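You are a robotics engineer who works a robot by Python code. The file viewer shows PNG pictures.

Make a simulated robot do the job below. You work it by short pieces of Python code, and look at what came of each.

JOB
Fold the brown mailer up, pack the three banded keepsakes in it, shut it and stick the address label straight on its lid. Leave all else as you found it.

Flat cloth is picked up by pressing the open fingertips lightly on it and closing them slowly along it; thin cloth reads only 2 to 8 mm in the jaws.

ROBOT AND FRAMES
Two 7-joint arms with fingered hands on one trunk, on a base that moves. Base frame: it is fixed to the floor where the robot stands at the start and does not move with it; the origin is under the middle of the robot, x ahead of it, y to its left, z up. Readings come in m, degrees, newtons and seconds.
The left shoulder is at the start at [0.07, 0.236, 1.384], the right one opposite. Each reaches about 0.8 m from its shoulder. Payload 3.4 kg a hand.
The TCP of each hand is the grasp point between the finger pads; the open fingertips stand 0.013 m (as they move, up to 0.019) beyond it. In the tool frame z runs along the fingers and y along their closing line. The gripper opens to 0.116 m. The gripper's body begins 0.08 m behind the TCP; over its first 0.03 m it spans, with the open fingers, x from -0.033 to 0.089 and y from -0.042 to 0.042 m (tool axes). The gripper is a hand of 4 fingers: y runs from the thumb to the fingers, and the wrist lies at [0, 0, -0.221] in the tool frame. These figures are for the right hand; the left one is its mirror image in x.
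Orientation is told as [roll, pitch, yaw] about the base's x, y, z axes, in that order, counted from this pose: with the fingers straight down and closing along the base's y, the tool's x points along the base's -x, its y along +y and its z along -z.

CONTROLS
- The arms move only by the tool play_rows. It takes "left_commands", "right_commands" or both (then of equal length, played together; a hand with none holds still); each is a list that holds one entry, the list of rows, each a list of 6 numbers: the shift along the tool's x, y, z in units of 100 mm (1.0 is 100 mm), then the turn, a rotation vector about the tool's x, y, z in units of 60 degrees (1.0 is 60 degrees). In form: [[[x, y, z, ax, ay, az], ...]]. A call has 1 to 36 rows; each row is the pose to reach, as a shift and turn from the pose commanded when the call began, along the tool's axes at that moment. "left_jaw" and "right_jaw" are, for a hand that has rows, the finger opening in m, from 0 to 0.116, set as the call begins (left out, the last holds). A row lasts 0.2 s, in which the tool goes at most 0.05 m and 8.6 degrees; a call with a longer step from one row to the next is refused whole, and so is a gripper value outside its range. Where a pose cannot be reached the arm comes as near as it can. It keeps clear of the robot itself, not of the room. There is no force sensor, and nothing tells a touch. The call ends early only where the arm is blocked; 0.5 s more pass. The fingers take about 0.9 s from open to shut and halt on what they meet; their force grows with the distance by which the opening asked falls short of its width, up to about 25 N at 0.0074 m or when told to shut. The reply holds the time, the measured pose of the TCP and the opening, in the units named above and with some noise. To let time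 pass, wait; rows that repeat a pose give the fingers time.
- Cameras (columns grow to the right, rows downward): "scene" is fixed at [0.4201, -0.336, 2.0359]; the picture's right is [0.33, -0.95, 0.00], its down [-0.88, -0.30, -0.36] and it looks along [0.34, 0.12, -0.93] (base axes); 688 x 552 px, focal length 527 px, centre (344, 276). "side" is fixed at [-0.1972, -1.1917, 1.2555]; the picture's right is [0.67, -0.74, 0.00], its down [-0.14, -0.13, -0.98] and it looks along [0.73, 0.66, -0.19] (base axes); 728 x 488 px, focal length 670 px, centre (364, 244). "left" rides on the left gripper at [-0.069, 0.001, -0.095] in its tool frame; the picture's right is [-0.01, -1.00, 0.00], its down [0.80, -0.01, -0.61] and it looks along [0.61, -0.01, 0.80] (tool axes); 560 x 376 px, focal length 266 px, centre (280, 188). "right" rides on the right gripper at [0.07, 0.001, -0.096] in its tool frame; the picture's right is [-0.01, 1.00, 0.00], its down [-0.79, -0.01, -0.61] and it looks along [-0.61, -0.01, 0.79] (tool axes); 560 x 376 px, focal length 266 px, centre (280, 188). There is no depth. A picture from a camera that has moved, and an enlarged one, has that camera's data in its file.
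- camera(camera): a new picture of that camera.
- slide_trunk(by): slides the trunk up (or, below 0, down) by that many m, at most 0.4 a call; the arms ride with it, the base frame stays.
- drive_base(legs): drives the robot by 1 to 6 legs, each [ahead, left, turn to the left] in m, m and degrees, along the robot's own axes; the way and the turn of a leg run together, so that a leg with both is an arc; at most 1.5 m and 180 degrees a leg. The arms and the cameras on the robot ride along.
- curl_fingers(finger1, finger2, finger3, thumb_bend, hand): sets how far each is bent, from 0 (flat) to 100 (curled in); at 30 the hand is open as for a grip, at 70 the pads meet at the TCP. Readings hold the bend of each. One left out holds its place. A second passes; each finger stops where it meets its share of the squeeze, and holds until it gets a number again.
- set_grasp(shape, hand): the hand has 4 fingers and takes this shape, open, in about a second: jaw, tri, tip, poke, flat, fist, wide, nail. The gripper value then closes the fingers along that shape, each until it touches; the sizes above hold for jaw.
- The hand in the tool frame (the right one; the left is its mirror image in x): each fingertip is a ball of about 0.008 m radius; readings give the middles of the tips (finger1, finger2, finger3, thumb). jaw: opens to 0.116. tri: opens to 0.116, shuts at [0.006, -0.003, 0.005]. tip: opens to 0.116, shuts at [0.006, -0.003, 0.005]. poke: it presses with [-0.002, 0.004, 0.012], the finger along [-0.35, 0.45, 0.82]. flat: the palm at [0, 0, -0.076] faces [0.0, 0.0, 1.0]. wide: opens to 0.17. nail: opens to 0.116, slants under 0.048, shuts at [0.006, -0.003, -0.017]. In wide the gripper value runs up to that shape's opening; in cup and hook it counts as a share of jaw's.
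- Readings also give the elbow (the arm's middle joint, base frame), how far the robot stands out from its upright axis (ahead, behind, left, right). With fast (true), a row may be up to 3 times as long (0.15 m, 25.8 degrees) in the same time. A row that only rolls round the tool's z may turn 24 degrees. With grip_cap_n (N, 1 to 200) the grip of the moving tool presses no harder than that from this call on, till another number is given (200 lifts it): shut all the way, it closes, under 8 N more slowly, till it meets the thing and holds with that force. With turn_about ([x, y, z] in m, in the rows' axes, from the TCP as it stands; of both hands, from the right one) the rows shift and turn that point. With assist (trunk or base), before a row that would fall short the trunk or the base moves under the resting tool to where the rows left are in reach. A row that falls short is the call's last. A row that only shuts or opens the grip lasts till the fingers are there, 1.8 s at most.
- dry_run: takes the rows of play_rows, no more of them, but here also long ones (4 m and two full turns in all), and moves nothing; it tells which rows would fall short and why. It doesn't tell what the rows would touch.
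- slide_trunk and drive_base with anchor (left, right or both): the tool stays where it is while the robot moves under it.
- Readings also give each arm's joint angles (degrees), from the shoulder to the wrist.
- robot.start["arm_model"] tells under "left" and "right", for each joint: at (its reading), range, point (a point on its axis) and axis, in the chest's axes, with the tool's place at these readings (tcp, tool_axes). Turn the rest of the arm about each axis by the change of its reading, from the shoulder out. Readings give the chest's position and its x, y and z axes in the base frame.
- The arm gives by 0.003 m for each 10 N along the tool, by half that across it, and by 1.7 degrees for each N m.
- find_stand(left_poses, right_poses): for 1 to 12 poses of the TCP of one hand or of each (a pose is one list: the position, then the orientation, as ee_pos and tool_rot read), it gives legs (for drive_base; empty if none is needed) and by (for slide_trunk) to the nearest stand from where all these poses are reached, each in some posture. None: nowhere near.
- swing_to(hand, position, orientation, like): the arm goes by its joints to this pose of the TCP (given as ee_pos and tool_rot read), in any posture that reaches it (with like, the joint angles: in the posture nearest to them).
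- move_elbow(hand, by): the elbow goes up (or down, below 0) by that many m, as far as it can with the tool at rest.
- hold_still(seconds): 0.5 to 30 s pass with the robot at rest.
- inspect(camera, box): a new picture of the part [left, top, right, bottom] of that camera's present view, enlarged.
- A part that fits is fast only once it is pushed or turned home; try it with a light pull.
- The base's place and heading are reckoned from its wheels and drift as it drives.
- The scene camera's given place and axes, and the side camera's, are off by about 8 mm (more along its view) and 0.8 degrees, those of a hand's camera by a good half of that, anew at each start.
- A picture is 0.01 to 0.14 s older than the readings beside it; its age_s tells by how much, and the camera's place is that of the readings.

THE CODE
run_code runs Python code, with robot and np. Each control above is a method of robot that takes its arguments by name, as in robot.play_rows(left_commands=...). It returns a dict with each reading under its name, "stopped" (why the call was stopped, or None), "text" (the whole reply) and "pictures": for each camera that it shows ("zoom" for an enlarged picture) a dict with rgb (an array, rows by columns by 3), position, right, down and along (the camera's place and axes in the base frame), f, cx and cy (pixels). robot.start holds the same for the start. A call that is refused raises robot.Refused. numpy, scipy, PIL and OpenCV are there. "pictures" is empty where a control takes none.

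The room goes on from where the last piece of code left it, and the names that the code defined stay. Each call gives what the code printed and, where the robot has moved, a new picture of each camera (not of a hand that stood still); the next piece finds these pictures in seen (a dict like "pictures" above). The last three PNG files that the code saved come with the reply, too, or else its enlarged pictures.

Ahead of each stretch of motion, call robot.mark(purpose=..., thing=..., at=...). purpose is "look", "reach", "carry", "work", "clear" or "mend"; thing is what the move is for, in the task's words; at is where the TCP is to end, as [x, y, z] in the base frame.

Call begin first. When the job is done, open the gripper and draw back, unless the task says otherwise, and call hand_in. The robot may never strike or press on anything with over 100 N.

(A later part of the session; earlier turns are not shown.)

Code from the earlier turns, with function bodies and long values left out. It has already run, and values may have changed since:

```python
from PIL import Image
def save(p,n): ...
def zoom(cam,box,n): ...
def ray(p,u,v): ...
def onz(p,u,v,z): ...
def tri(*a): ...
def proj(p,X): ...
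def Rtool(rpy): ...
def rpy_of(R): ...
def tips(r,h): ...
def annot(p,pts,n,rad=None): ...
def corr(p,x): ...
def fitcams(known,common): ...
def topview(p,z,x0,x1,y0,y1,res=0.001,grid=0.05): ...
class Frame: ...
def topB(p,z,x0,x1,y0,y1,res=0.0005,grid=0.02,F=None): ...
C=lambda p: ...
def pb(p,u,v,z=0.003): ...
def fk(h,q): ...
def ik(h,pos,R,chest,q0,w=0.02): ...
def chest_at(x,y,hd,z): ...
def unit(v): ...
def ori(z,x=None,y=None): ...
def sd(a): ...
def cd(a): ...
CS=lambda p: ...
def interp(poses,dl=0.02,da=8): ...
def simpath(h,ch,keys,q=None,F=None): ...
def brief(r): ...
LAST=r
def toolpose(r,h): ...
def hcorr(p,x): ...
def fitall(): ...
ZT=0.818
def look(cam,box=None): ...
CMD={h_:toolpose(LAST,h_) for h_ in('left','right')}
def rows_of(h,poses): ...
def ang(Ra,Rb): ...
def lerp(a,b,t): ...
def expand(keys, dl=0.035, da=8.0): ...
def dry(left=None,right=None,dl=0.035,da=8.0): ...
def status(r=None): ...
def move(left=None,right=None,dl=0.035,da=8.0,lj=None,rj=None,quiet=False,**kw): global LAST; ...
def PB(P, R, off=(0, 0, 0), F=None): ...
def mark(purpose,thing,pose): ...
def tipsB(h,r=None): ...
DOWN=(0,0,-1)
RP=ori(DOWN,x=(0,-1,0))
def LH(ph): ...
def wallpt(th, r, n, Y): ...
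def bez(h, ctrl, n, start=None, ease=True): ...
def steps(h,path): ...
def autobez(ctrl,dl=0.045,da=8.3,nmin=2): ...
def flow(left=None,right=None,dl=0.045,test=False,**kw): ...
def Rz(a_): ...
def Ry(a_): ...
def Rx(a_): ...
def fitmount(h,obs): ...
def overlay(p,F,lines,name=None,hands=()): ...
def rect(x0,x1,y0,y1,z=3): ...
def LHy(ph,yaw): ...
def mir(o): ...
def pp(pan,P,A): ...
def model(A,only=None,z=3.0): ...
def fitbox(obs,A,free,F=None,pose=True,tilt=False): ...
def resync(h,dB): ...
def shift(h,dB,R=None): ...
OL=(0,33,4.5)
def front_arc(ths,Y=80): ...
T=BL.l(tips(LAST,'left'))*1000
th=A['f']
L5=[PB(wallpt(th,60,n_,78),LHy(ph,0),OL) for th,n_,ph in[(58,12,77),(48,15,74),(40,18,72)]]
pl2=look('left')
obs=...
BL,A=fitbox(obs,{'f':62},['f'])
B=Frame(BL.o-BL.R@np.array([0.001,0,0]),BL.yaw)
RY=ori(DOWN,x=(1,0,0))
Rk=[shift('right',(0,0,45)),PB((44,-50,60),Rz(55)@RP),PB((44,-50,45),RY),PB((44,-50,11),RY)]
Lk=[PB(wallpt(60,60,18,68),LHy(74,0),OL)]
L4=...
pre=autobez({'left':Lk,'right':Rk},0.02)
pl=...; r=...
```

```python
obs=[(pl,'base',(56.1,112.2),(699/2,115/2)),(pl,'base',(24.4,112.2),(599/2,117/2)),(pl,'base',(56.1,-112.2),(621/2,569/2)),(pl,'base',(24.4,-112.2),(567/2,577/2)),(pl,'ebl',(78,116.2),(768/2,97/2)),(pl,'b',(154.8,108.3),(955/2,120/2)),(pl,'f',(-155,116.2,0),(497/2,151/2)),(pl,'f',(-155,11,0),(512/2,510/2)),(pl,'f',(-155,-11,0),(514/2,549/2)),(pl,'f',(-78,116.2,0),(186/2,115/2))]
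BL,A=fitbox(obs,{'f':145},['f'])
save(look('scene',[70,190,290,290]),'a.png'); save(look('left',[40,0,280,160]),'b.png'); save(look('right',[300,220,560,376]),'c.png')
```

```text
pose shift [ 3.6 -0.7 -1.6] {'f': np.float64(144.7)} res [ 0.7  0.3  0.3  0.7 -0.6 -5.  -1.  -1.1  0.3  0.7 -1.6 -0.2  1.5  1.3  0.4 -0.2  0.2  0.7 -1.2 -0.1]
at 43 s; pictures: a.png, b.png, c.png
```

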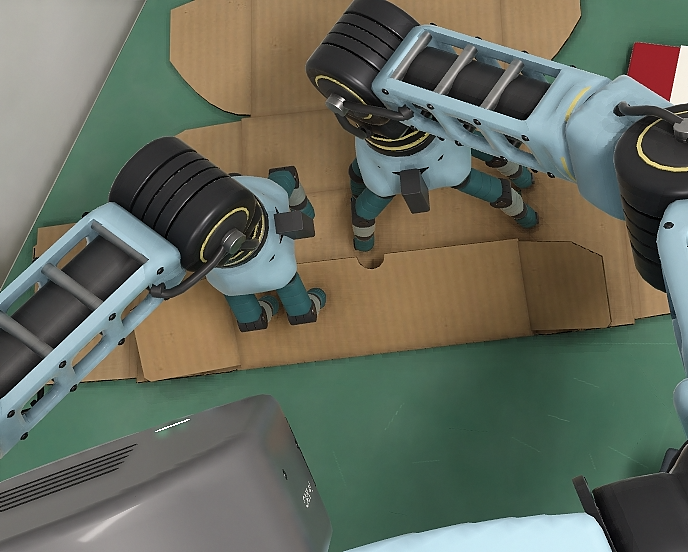

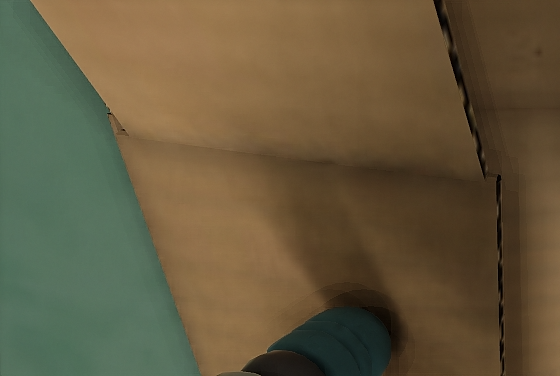

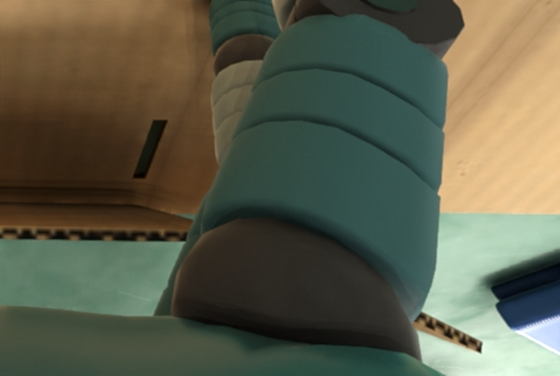

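```python
B=Frame(BL.o-BL.R@np.array([0.001,0,0]),BL.yaw)
L5=[PB(wallpt(th,r_,n_,68),LHy(ph,0),OL) for th,r_,n_,ph in[(152,52,12,72),(138,54,12,74),(122,55,11,77),(105,56,10,79),(88,57,10,80),(72,58,11,80),(63,58,13,80)]]
mark('clear','brown mailer',L5[-1]); r=move(left=L5,dl=0.02); print(tipsB('left'))
pl=look('left'); overlay(pl,B,model({'f':75,'efl':0},['f','efl','base']),None,['left']).resize((1120,752),Image.BICUBIC).save('a.png')
save(look('side',[185,215,345,322]),'b.png'); ps=look('scene',[70,150,300,300]); save(ps,'c.png')
```

```text
t 45.7 stopped None
left B [-82.   67.5  58.4] err(B) [ 0.4 -0.5  1. ] aerr [-0.1 -0.   0. ] open 0.0501 q [58, 17, -82, 86, -128, 79, 51] elb [0.4172, 0.3038, 1.1337]
right B [ 41.4 -48.7  15.3] err(B) [-1.3 -0.5  4.3] aerr [ 0.1  0.  -0.1] open 0.1157 q [62, 18, -83, 53, -110, 73, -37] elb [0.835, -0.1014, 1.1506]
[[-113.6   86.8   47.5]
 [-113.7   49.5   47.8]
 [ -48.6   48.4   60.6]
 [ -48.6   85.    60.5]]
at 46 s; pictures: scene, left, side, a.png, b.png, c.png
```

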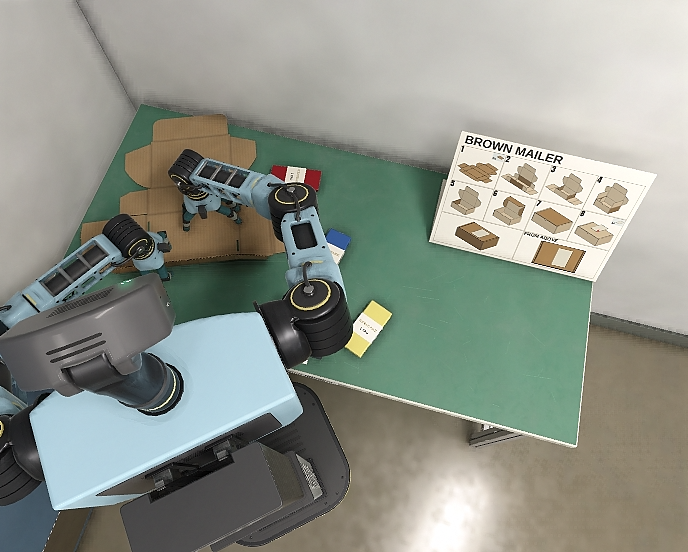

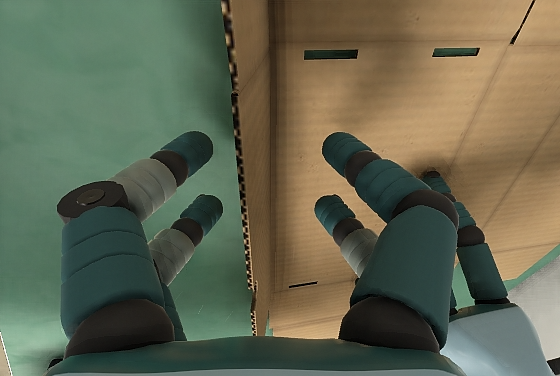

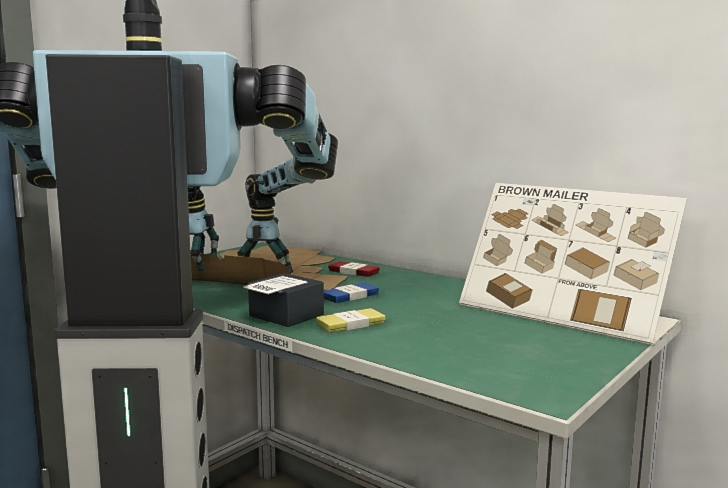

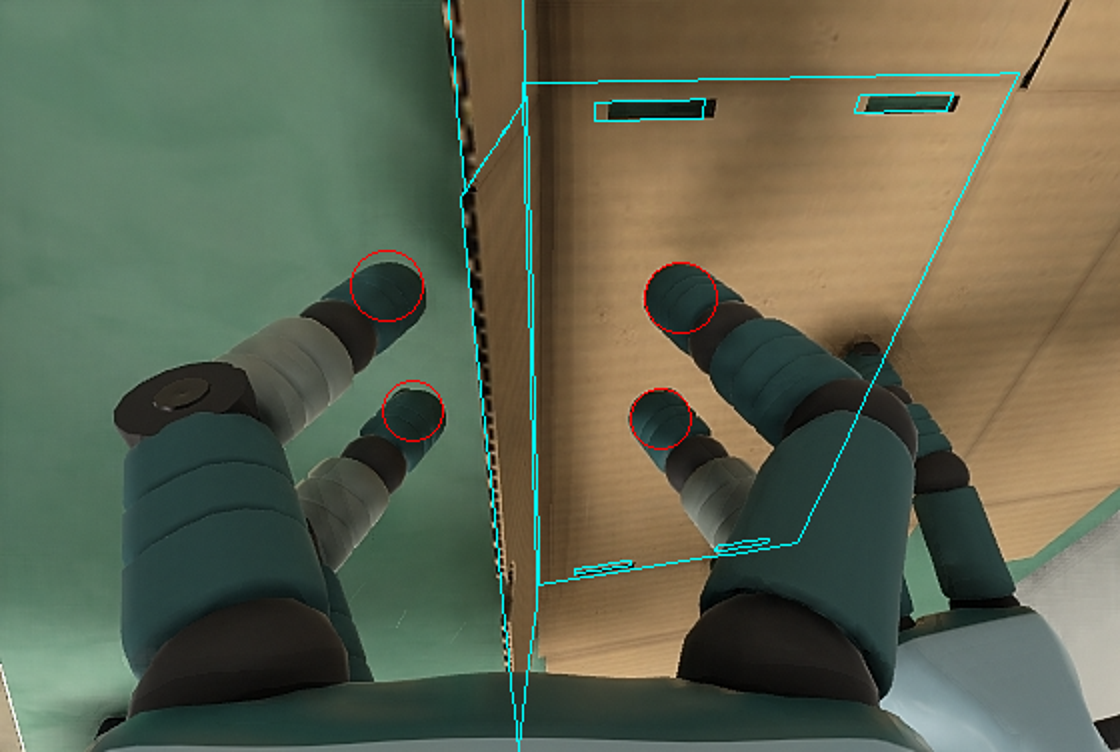

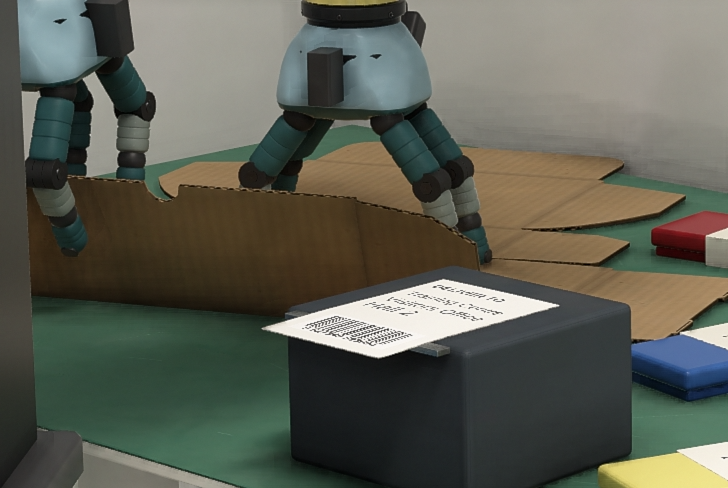

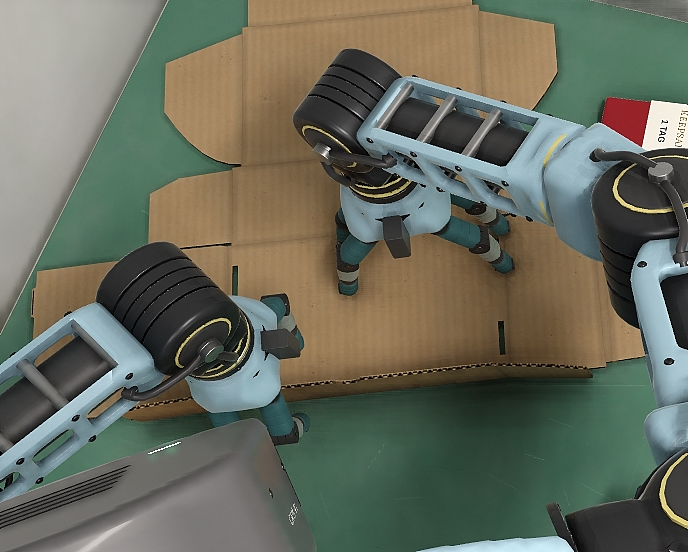

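```python
obs=[(pl,'base',(56.1,112.2),(957/2,103/2)),(pl,'base',(24.4,112.2),(865/2,105/2)),(pl,'base',(-24.4,112.2),(715/2,108/2)),(pl,'base',(-56.1,112.2),(609/2,110/2)),(pl,'base',(-24.4,-112.2),(633/2,565/2)),(pl,'base',(-56.1,-112.2),(579/2,571/2)),(pl,'ebl',(78,116.2),(1026/2,87/2)),(pl,'f',(-155,116.2,1.5),(469/2,192/2)),(pl,'f',(-155,11,1.5),(503/2,572/2))]
BL,A=fitbox(obs,{'f':73},['f'])
B=Frame(BL.o-BL.R@np.array([0.001,0,0]),BL.yaw); print(B.o,B.yaw)
OF=(19,-33,4.5); RE=LHy(78,0)
Lk=[shift('left',(0,10,75)),PB((-90,120,140),RE,OF),PB((-118,163,110),RE,OF),PB((-112,163,53),RE,OF)]
L2=[PB(P,RE,OF) for P in[(-92,165,53),(-70,161,53),(-52,148,54),(-41,129,55),(-38,109,56),(-44,91,56),(-57,75,55)]]
pre=autobez({'left':Lk},0.035)
print(min((B.l(p_+R_@np.array([0,-0.033,0.0045]))[2] for p_,R_ in pre['left'] if -0.115<B.l(p_+R_@np.array([0,-0.033,0.0045]))[0]<-0.085 and 1)))
print([(B.l(p_+R_@np.array([0.019,-0.033,0.0045]))*1000).round(0).tolist() for p_,R_ in pre['left']])
r=robot.dry_run(left_commands=[rows_of('left',pre['left']+L2)]); print(r['text'])
```

```text
pose shift [ 2.4 -0.  -0.5] {'f': np.float64(74.5)} res [ 0.6  0.   0.7 -0.  -0.1 -0.  -0.5  0.1  0.7 -1.6 -1.1  0.1 -0.2  0.3  0.  -0.1 -0.2  2. ]
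[0.8455 0.2067 0.818 ] 26.73634135924516
0.05300000000000005
[[-54.0, 56.0, 86.0], [-63.0, 74.0, 110.0], [-78.0, 100.0, 121.0], [-94.0, 127.0, 116.0], [-107.0, 149.0, 99.0], [-112.0, 160.0, 76.0], [-112.0, 163.0, 53.0]]
every row is in reach
left fingertips at the last pose, as now bent (base frame): [[0.686, 0.252, 0.86], [0.703, 0.219, 0.86], [0.761, 0.247, 0.874], [0.744, 0.28, 0.874]]
at 46 s; pictures: scene, side
```

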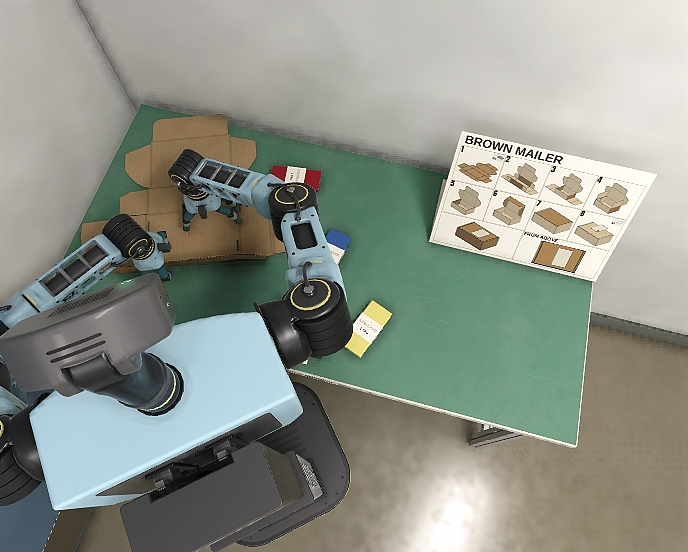

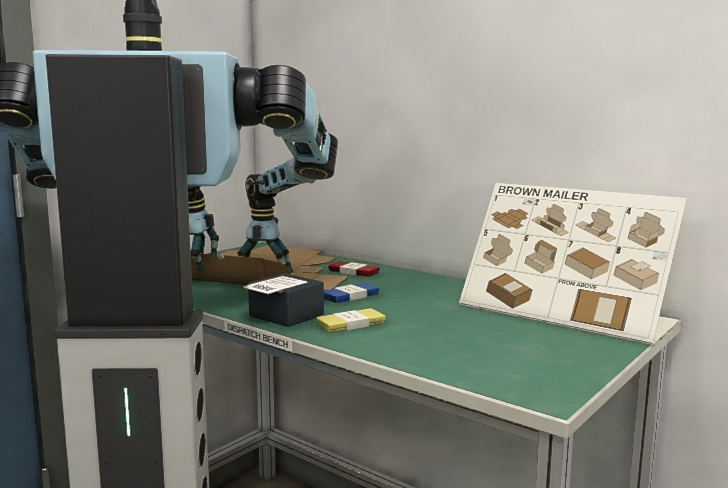

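```python
mark('work','brown mailer',L2[-1]); r=move(left=pre['left']+L2,dl=0.04); print(tipsB('left'))
pl=look('left'); overlay(pl,B,model({'f':73,'efl':145},['f','efl','base']),None,['left']).resize((1120,752),Image.BICUBIC).save('a.png')
```

```text
t 49.1 stopped None
left B [-89.5  94.7  52.9] err(B) [0.7 0.7 0.4] aerr [ 0.1 -0.3 -0.1] open 0.0509 q [56, 23, -81, 90, -131, 77, 50] elb [0.3905, 0.3146, 1.1298]
right B [ 40.7 -48.6  15.4] err(B) [-1.  -0.8  4.4] aerr [0.2 0.1 0. ] open 0.115 q [62, 18, -83, 53, -110, 73, -37] elb [0.835, -0.1014, 1.1506]
[[-120.5  114.1   40.8]
 [-120.7   76.8   41. ]
 [ -54.8   75.9   56.4]
 [ -56.1  112.1   56.4]]
at 49 s; pictures: scene, left, side, a.png
```

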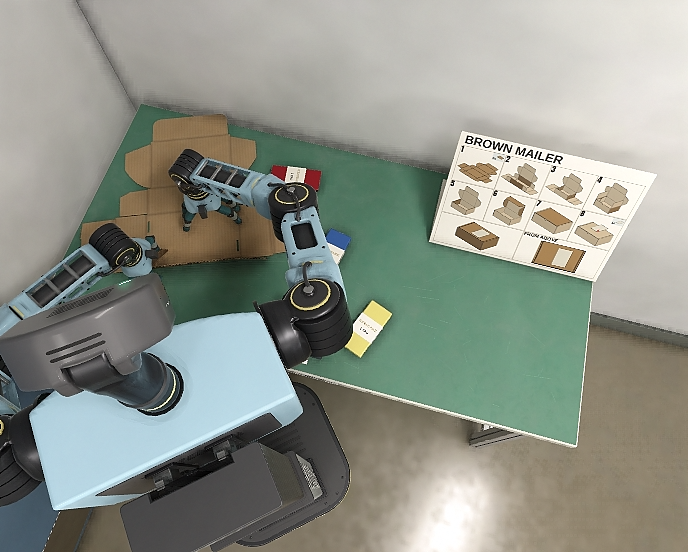

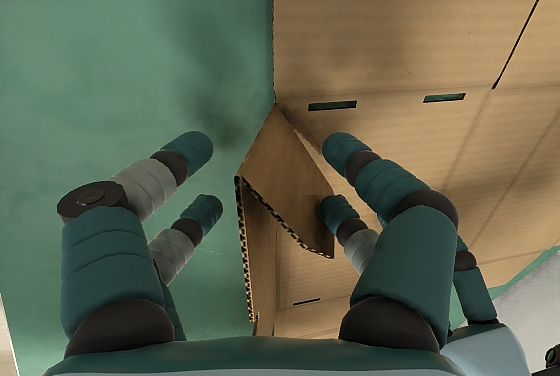

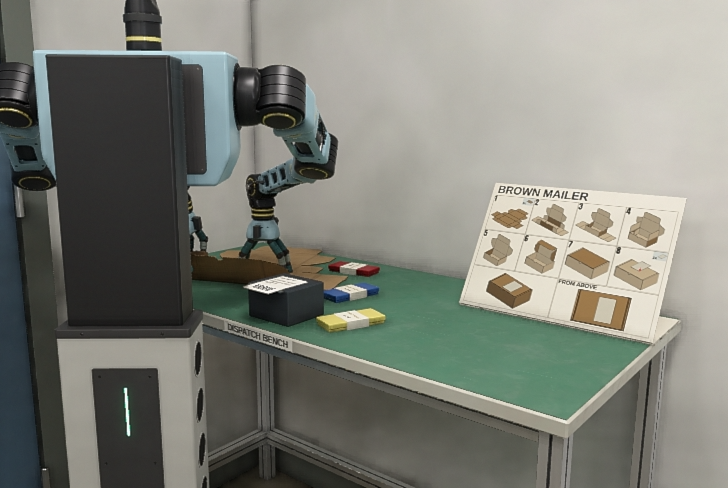

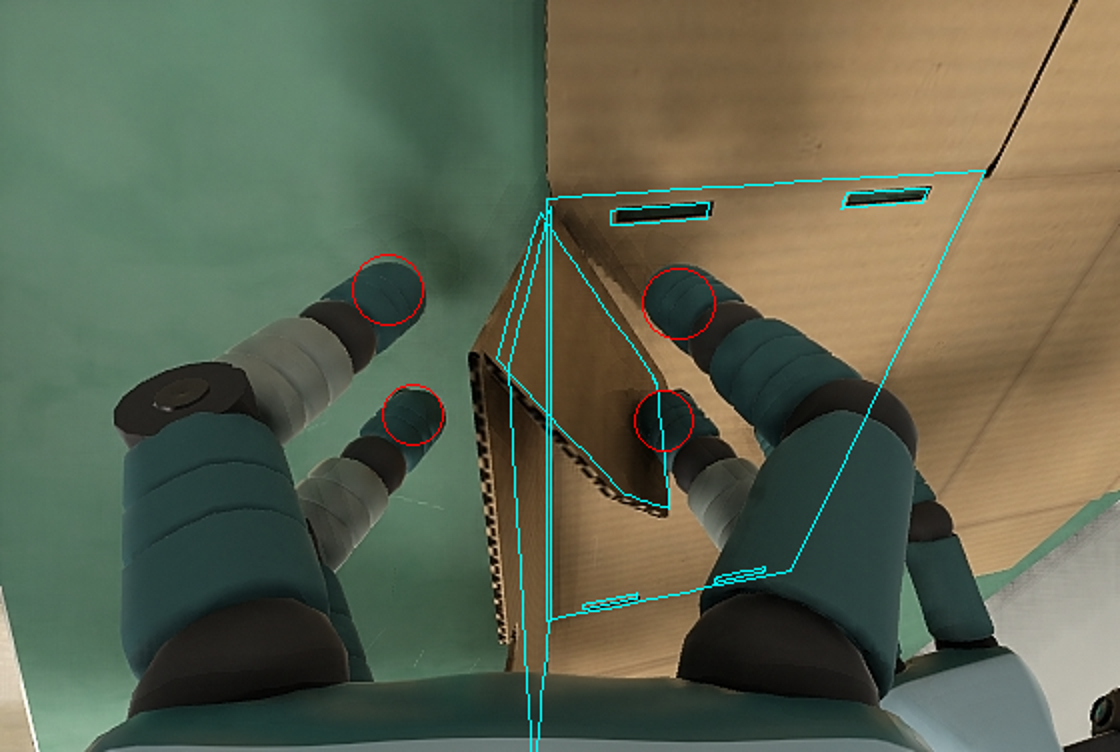

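```python
LP=PB((-90,86,50),LHy(76,0),(0,0,4.5))
mark('work','brown mailer',LP); r=move(left=[lerp(CMD['left'],LP,0.6),LP,LP,LP],lj=0.004,grip_cap_n=8); print(tipsB('left'),r['left_bend'])
pl=look('left',[160,80,400,300]); save(pl,'a.png')
```

```text
t 50.6 stopped None
left B [-91.2  85.7  55.4] err(B) [-0.1 -0.3  1. ] aerr [-0.2  0.1  0.1] open 0.023 q [55, 23, -82, 92, -133, 76, 52] elb [0.392, 0.3169, 1.1269]
right B [ 40.6 -48.2  15.3] err(B) [-1.  -0.4  4.3] aerr [0. 0. 0.] open 0.1158 q [62, 18, -83, 53, -110, 73, -37] elb [0.835, -0.1014, 1.1506]
[[-105.4  105.    46.8]
 [-105.1   66.2   46.6]
 [ -54.7   67.1   58.7]
 [ -74.7  103.8   54.9]] [65.0, 64.0, 51.0, 64.0]
at 51 s; pictures: scene, left, side, a.png
```

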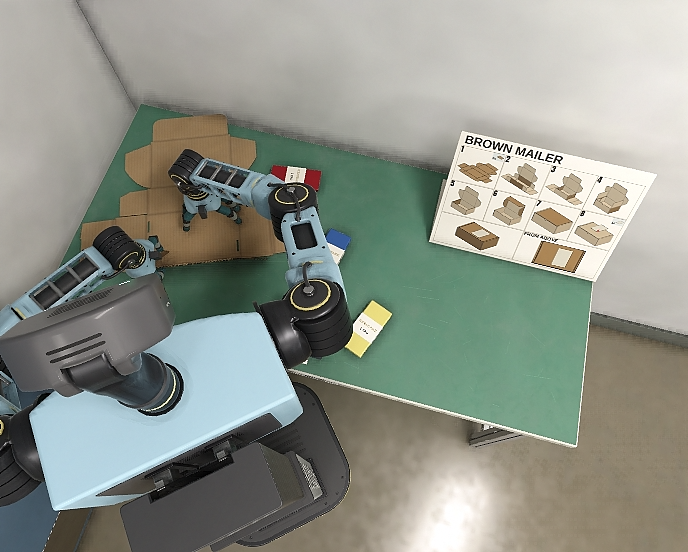

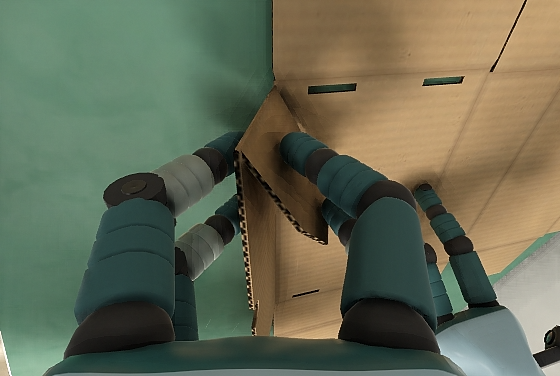

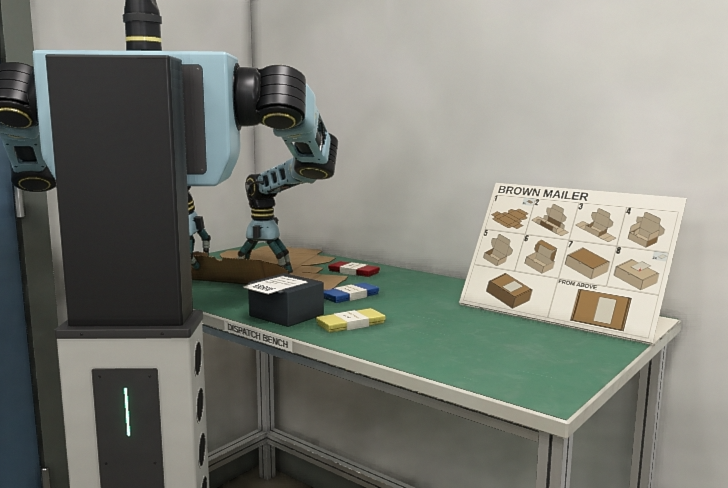

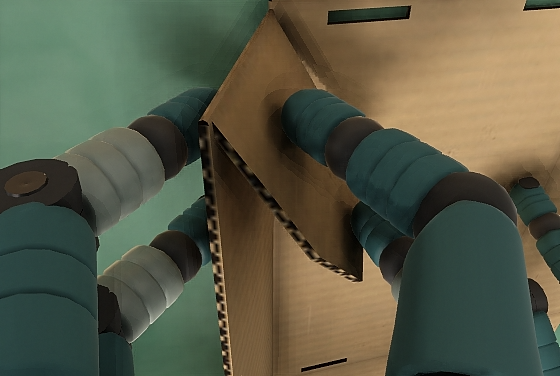

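```python
pf=look('left')
obs=[(pf,'base',(56.1,112.2),(463,80)),(pf,'base',(24.4,112.2),(423,82)),(pf,'base',(-24.4,112.2),(356,88)),(pf,'base',(-56.1,112.2),(308,90)),(pf,'base',(-56.1,-112.2),(293,296)),(pl,'f',(-155,116.2,1.5),(204,123)),(pl,'efl',(-136.5,187.5,0),(362,276)),(pl,'efl',(-149.5,163,1.5),(312,256)),(pf,'f',(-155,11,1.5),(249,306))]
BL,A=fitbox(obs,{'f':73,'efl':145},['f','efl'])
T=BL.l(tips(LAST,'left'))*1000
def inpanel(pan,P,A):
    o=pp(pan,(0,0,0),A); M=np.array([pp(pan,e_,A)-o for e_ in np.eye(3)]); return (np.array(P)-o)@M.T
print(inpanel('efl',T[2:],A),inpanel('f',T[:2],A))
overlay(pl,BL,model(A,['f','efl']),None,['left']).resize((1120,752),Image.BICUBIC).save('a.png'); save(look('left',[280,170,380,270]),'b.png')
```

```text
pose shift [ 1.2  0.4 -0. ] {'f': np.float64(66.1), 'efl': np.float64(147.6)} res [ 0.6 -0.2  0.6  0.4  0.2 -0.6  0.   0.3 -0.9 -1.1 -1.   0.2 -0.1  0.3  0.4  0.1  0.5  1.7]
[[-120.4121  180.4457   -7.1311]
 [-125.0214  138.755   -10.0303]] [[-130.0185  104.4543   -7.9871]
 [-129.6847   65.6539   -7.739 ]]
at 51 s; pictures: a.png, b.png
```

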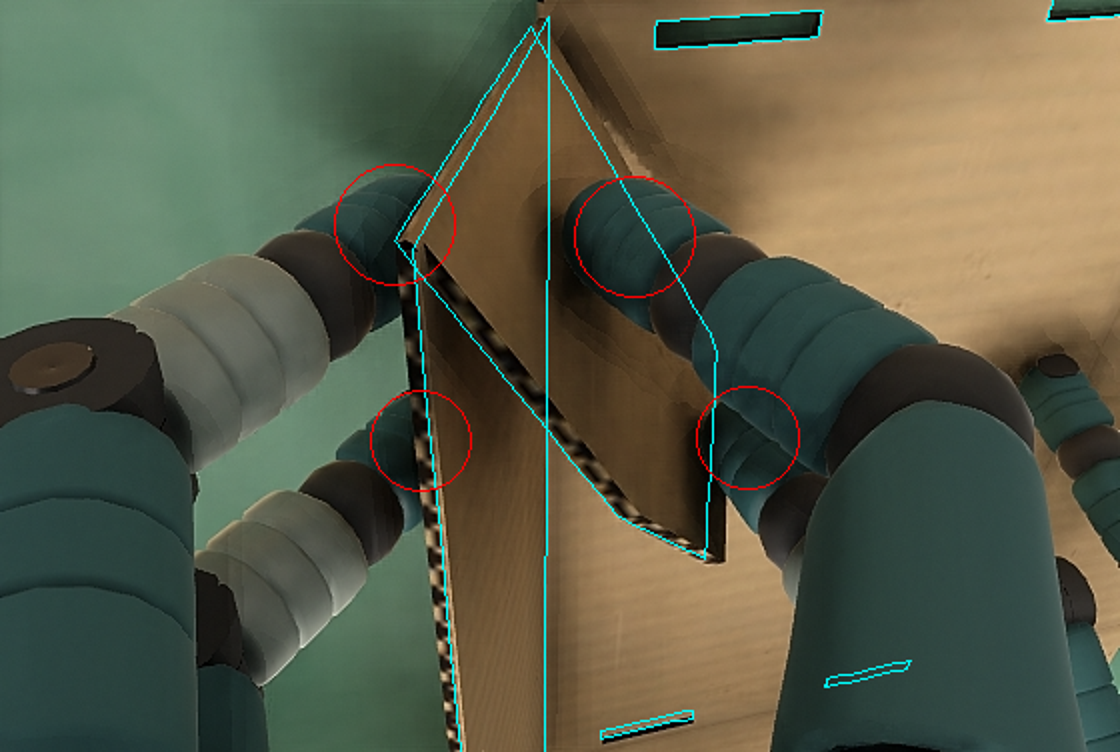

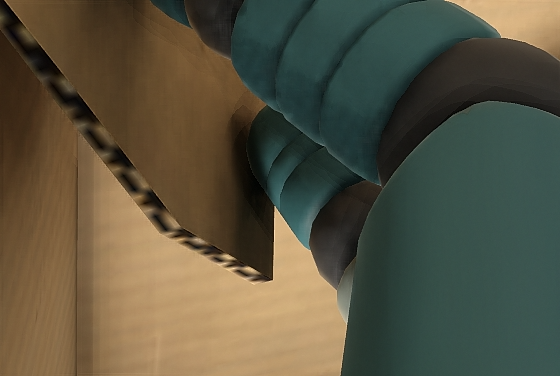

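```python
Lk=[PB((-88,75,50),LHy(78,0),(0,0,4.5)),PB((-87,50,50),LHy(80,0),(0,0,4.5)),PB((-86,30,50),LHy(81,0),(0,0,4.5))]
LP=PB(wallpt(80,49,0,42),LHy(81,0),(0,0,4.5))
mark('reach','brown mailer',LP); r=move(left=Lk+[LP],dl=0.014,lj=0.085,grip_cap_n=200,quiet=True)
pl=look('left'); overlay(pl,B,model({'f':73,'efl':72},['f','efl','base']),None,['left']).resize((1120,752),Image.BICUBIC).save('a.png')
status()
B3=Frame([0.735,0.19,ZT],42)
def carry(pose,F0,F1): return (F1.w(F0.l(pose[0])),F1.R@F0.R.T@pose[1])
LP3=carry(LP,B,B3)
RE2=Rx(10)@ori((cd(80),0,-sd(80)),x=(0,-1,0)); print(RE2)
OG=(-19,-33,4.5)
r=robot.dry_run(left_commands=[rows_of('left',[lerp(CMD['left'],LP3,t) for t in np.linspace(0.1,1,10)])]); print(r['text'])
```

```text
t 52.6 stopped None
left B [-85.4  41.2  53.1] err(B) [ 0.1 -0.8 -1.1] aerr [0.1 0.2 0.1] open 0.0858 q [57, 12, -82, 82, -129, 80, 52] elb [0.4365, 0.2902, 1.1274]
right B [ 40.7 -48.   15.1] err(B) [-1.  -0.2  4.1] aerr [0.1 0.1 0. ] open 0.1151 q [62, 18, -83, 53, -110, 73, -37] elb [0.835, -0.1014, 1.1506]
[[ 0.     -0.9848  0.1736]
 [-0.9848  0.0302  0.171 ]
 [-0.1736 -0.171  -0.9698]]
every row is in reach
left fingertips at the last pose, as now bent (base frame): [[0.594, 0.145, 0.86], [0.62, 0.117, 0.86], [0.695, 0.184, 0.876], [0.669, 0.211, 0.876]]
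at 53 s; pictures: scene, left, side, a.png
```

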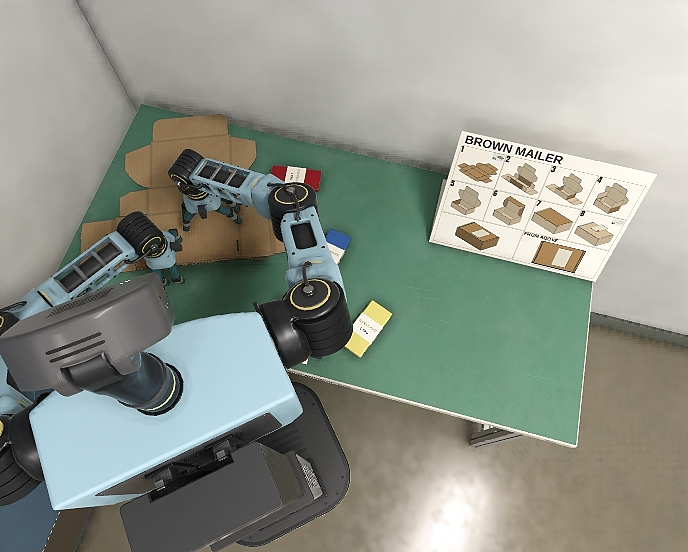

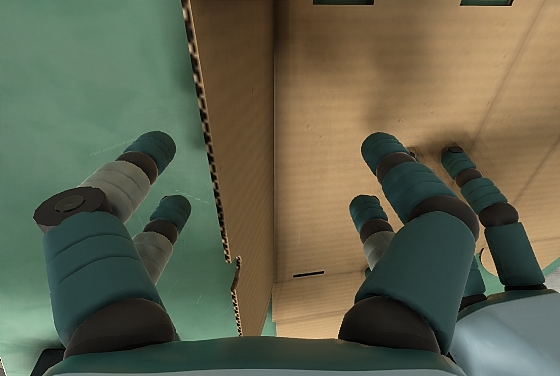

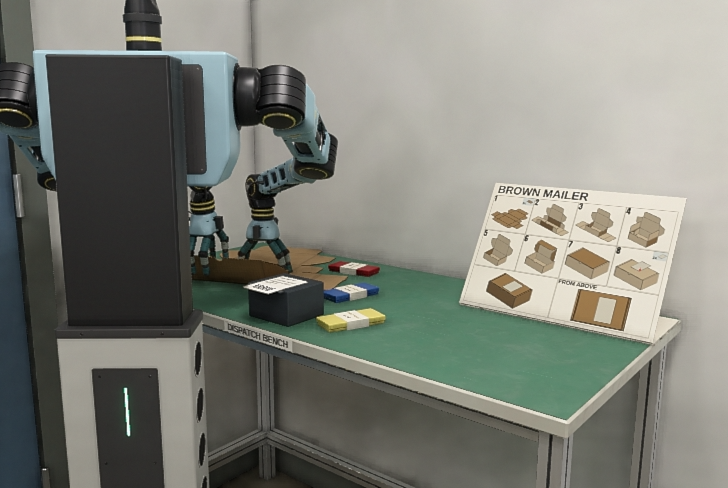

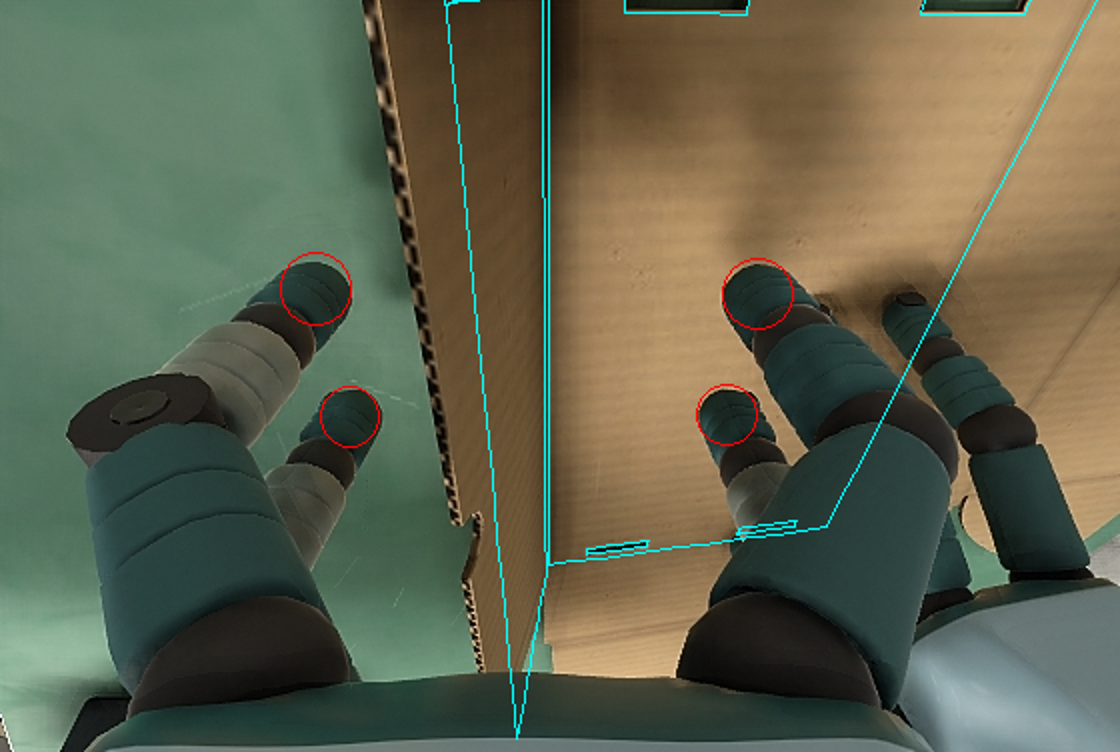

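```python
obs=[(pl,'base',(24.4,109.8),(923/2,14/2)),(pl,'base',(-24.4,109.8),(748/2,13/2)),(pl,'base',(-56.1,109.8),(626/2,12/2)),(pl,'base',(-24.4,-112.2),(648/2,545/2)),(pl,'base',(-56.1,-112.2),(588/2,552/2)),(pl,'f',(-155,11,1.5),(454/2,522/2)),(pl,'f',(-155,-11,1.5),(467/2,577/2))]
BL,A=fitbox(obs,{'f':66},['f'])
ps=look('scene',[70,180,200,284]); overlay(ps,B,model({'f':A['f'],'efl':72},['f','efl']),'a.png'); save(ps,'b.png')
```

```text
pose shift [ 0.5  0.3 -0.1] {'f': np.float64(66.0)} res [-0.1 -0.1  0.4 -0.1  0.4  0.   0.3 -1.  -0.5 -0.4  0.4  1.4 -0.8  0.6]
at 53 s; pictures: a.png, b.png
```

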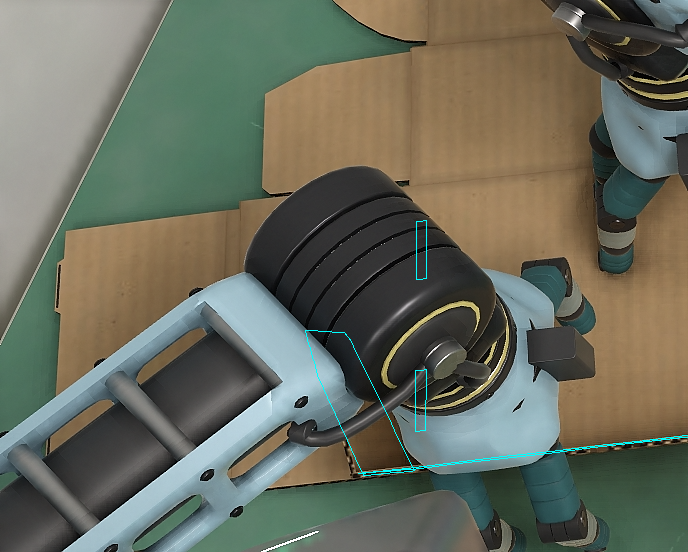

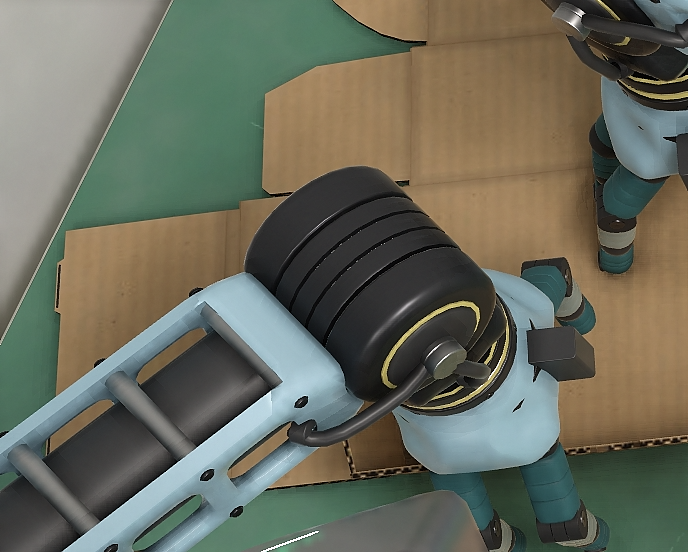

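```python
mark('reach','brown mailer',LP); r=move(left=[LP]*4,lj=0.0,quiet=True); print(r['left_opening'],r['left_bend'],tipsB('left'))
Rup=shift('right',(5,-15,110))
RW=PB((-112,-168,120),RE2,OG,B3)
print(B3.l(RW[0]),B.l(RW[0]))
Rpath=bez('right',[Rup,PB((20,-150,150),Rz(-45)@RY),RW],16)
Lpath=[LP]*4+[lerp(LP,LP3,0.6*t+0.4*(3*t*t-2*t**3)) for t in np.linspace(1/12,1,12)]
print(steps('right',Rpath),steps('left',Lpath))
for (pl_,Rl_),(pr_,Rr_) in zip(Lpath,Rpath):
    print(round(np.linalg.norm(pl_-pr_),3),round(np.linalg.norm(pl_-0.2*Rl_[:,2]-pr_+0.2*Rr_[:,2]),3),round(pr_[2]-ZT,3),end=' | ')
r=dry(Lpath,Rpath,0.05,8.55)
```

```text
0.0001 [70.0, 70.0, 72.0, 71.0] [[-93.4  60.7  47.2]
 [-92.8  22.2  47.6]
 [-81.4  22.3  49.8]
 [-81.6  59.5  50.2]]
[-0.1453 -0.1865  0.1154] [-0.1973 -0.1833  0.1154]
(np.float64(0.0309), np.float64(7.5)) (np.float64(0.0114), np.float64(1.5))
0.16 0.186 0.024 | 0.16 0.186 0.039 | 0.162 0.188 0.055 | 0.166 0.191 0.07 | 0.176 0.2 0.085 | 0.187 0.211 0.098 | 0.198 0.222 0.109 | 0.209 0.232 0.117 | 0.218 0.24 0.124 | 0.225 0.247 0.128 | 0.23 0.253 0.129 | 0.233 0.257 0.129 | 0.236 0.261 0.127 | 0.239 0.266 0.123 | 0.241 0.271 0.119 | 0.244 0.276 0.115 | 16 rows: right hand would fall short: row 16 (row 16: joint 4 at its end (1 is at the shoulder); short by 0.02 m and 3.0 degrees; the last pose is in reach with the trunk moved by 0.05 m; with assist the robot looks for a place from which the rows are in reach)
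left fingertips at the last pose, as now bent (base frame): [[0.625, 0.173, 0.868], [0.651, 0.145, 0.868], [0.659, 0.152, 0.871], [0.634, 0.18, 0.871]]
right fingertips at the last pose, as now bent (base frame): [[0.714, -0.101, 0.914], [0.689, -0.073, 0.92], [0.788, 0.011, 0.943], [0.813, -0.017, 0.936]]
at 57 s; pictures: scene, left, side
```

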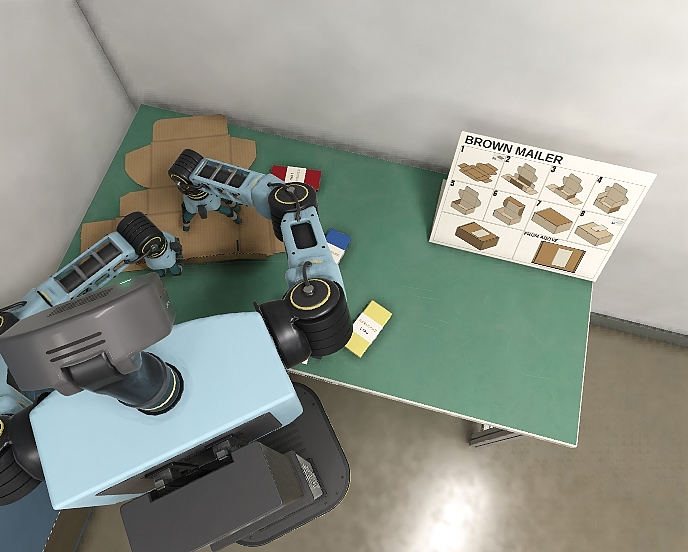

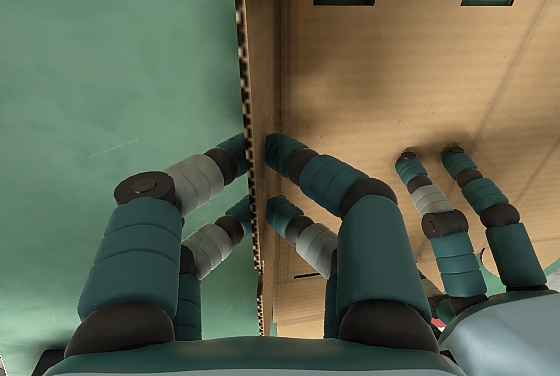

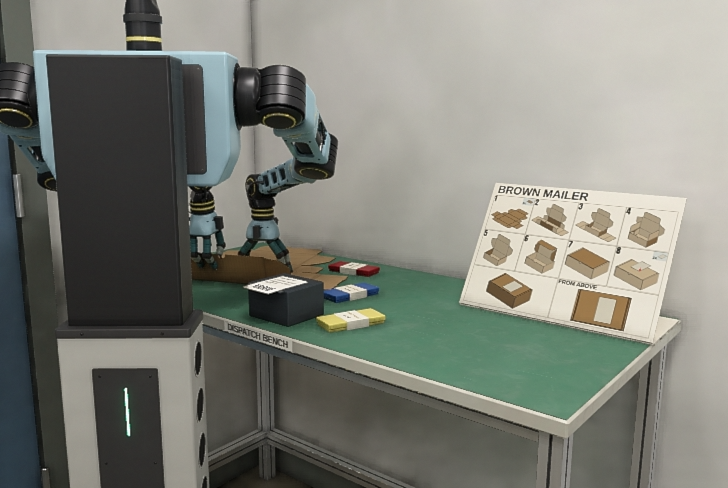

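```python
ON=(-19,43,4.5)
RW=PB((-106,-166,105),RP,ON,B3)
Rpath=bez('right',[Rup,PB((20,-150,150),Rz(-45)@RY),RW],14)
Lpath=[LP]*3+[lerp(LP,LP3,0.6*t+0.4*(3*t*t-2*t**3)) for t in np.linspace(1/11,1,11)]
print(steps('right',Rpath),steps('left',Lpath))
r=dry(Lpath,Rpath,0.05,8.55)
if 'every row' in r['text']:
    mark('carry','brown mailer',LP3); move(Lpath,Rpath,0.05,8.55,rj=0.07); B=B3; status()
    ps=look('scene',[40,110,330,342]); overlay(ps,B,model({'f':80,'efl':72}),'a.png',['right'])
    pl=look('left'); overlay(pl,B,model({'f':80,'efl':72}),None,['left']).resize((1120,752),Image.BICUBIC).save('b.png')
    pr=look('right'); overlay(pr,B,model({'f':80,'efl':72}),None,['right']).resize((1120,752),Image.BICUBIC).save('c.png')
```

```text
(np.float64(0.0232), np.float64(8.4)) (np.float64(0.0125), np.float64(1.7))
14 rows: every row is in reach
left fingertips at the last pose, as now bent (base frame): [[0.625, 0.173, 0.868], [0.651, 0.145, 0.868], [0.659, 0.152, 0.871], [0.634, 0.18, 0.871]]
right fingertips at the last pose, as now bent (base frame): [[0.775, -0.048, 0.922], [0.749, -0.02, 0.922], [0.847, 0.068, 0.922], [0.873, 0.04, 0.922]]
t 61.6 stopped None
left B [-200.3   53.5   55. ] err(B) [-0.5  0.7  0.8] aerr [-0.2 -0.1  0. ] open 0.0001 q [50, 27, -85, 112, -137, 89, 81] elb [0.3635, 0.3118, 1.1097]
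right B [-120.  -160.8  110.1] err(B) [-1.7 -0.6  0.6] aerr [ 0.1 -0.2 -0.1] open 0.071 q [54, 59, -75, 124, -115, 86, 66] elb [0.8781, -0.2871, 1.1804]
t 61.6 stopped None
left B [-85.8  42.8  55. ] err(B) [-0.3  0.8  0.8] aerr [-0.2  0.   0. ] open 0.0001 q [50, 27, -85, 112, -137, 89, 81] elb [0.3635, 0.3118, 1.1097]
right B [ -64.8 -185.1  110.1] err(B) [-1.8 -0.1  0.6] aerr [ 0.1 -0.2 -0.1] open 0.071 q [54, 59, -75, 124, -115, 86, 66] elb [0.8781, -0.2871, 1.1804]
at 62 s; pictures: scene, right, left, side, a.png, b.png, c.png
```

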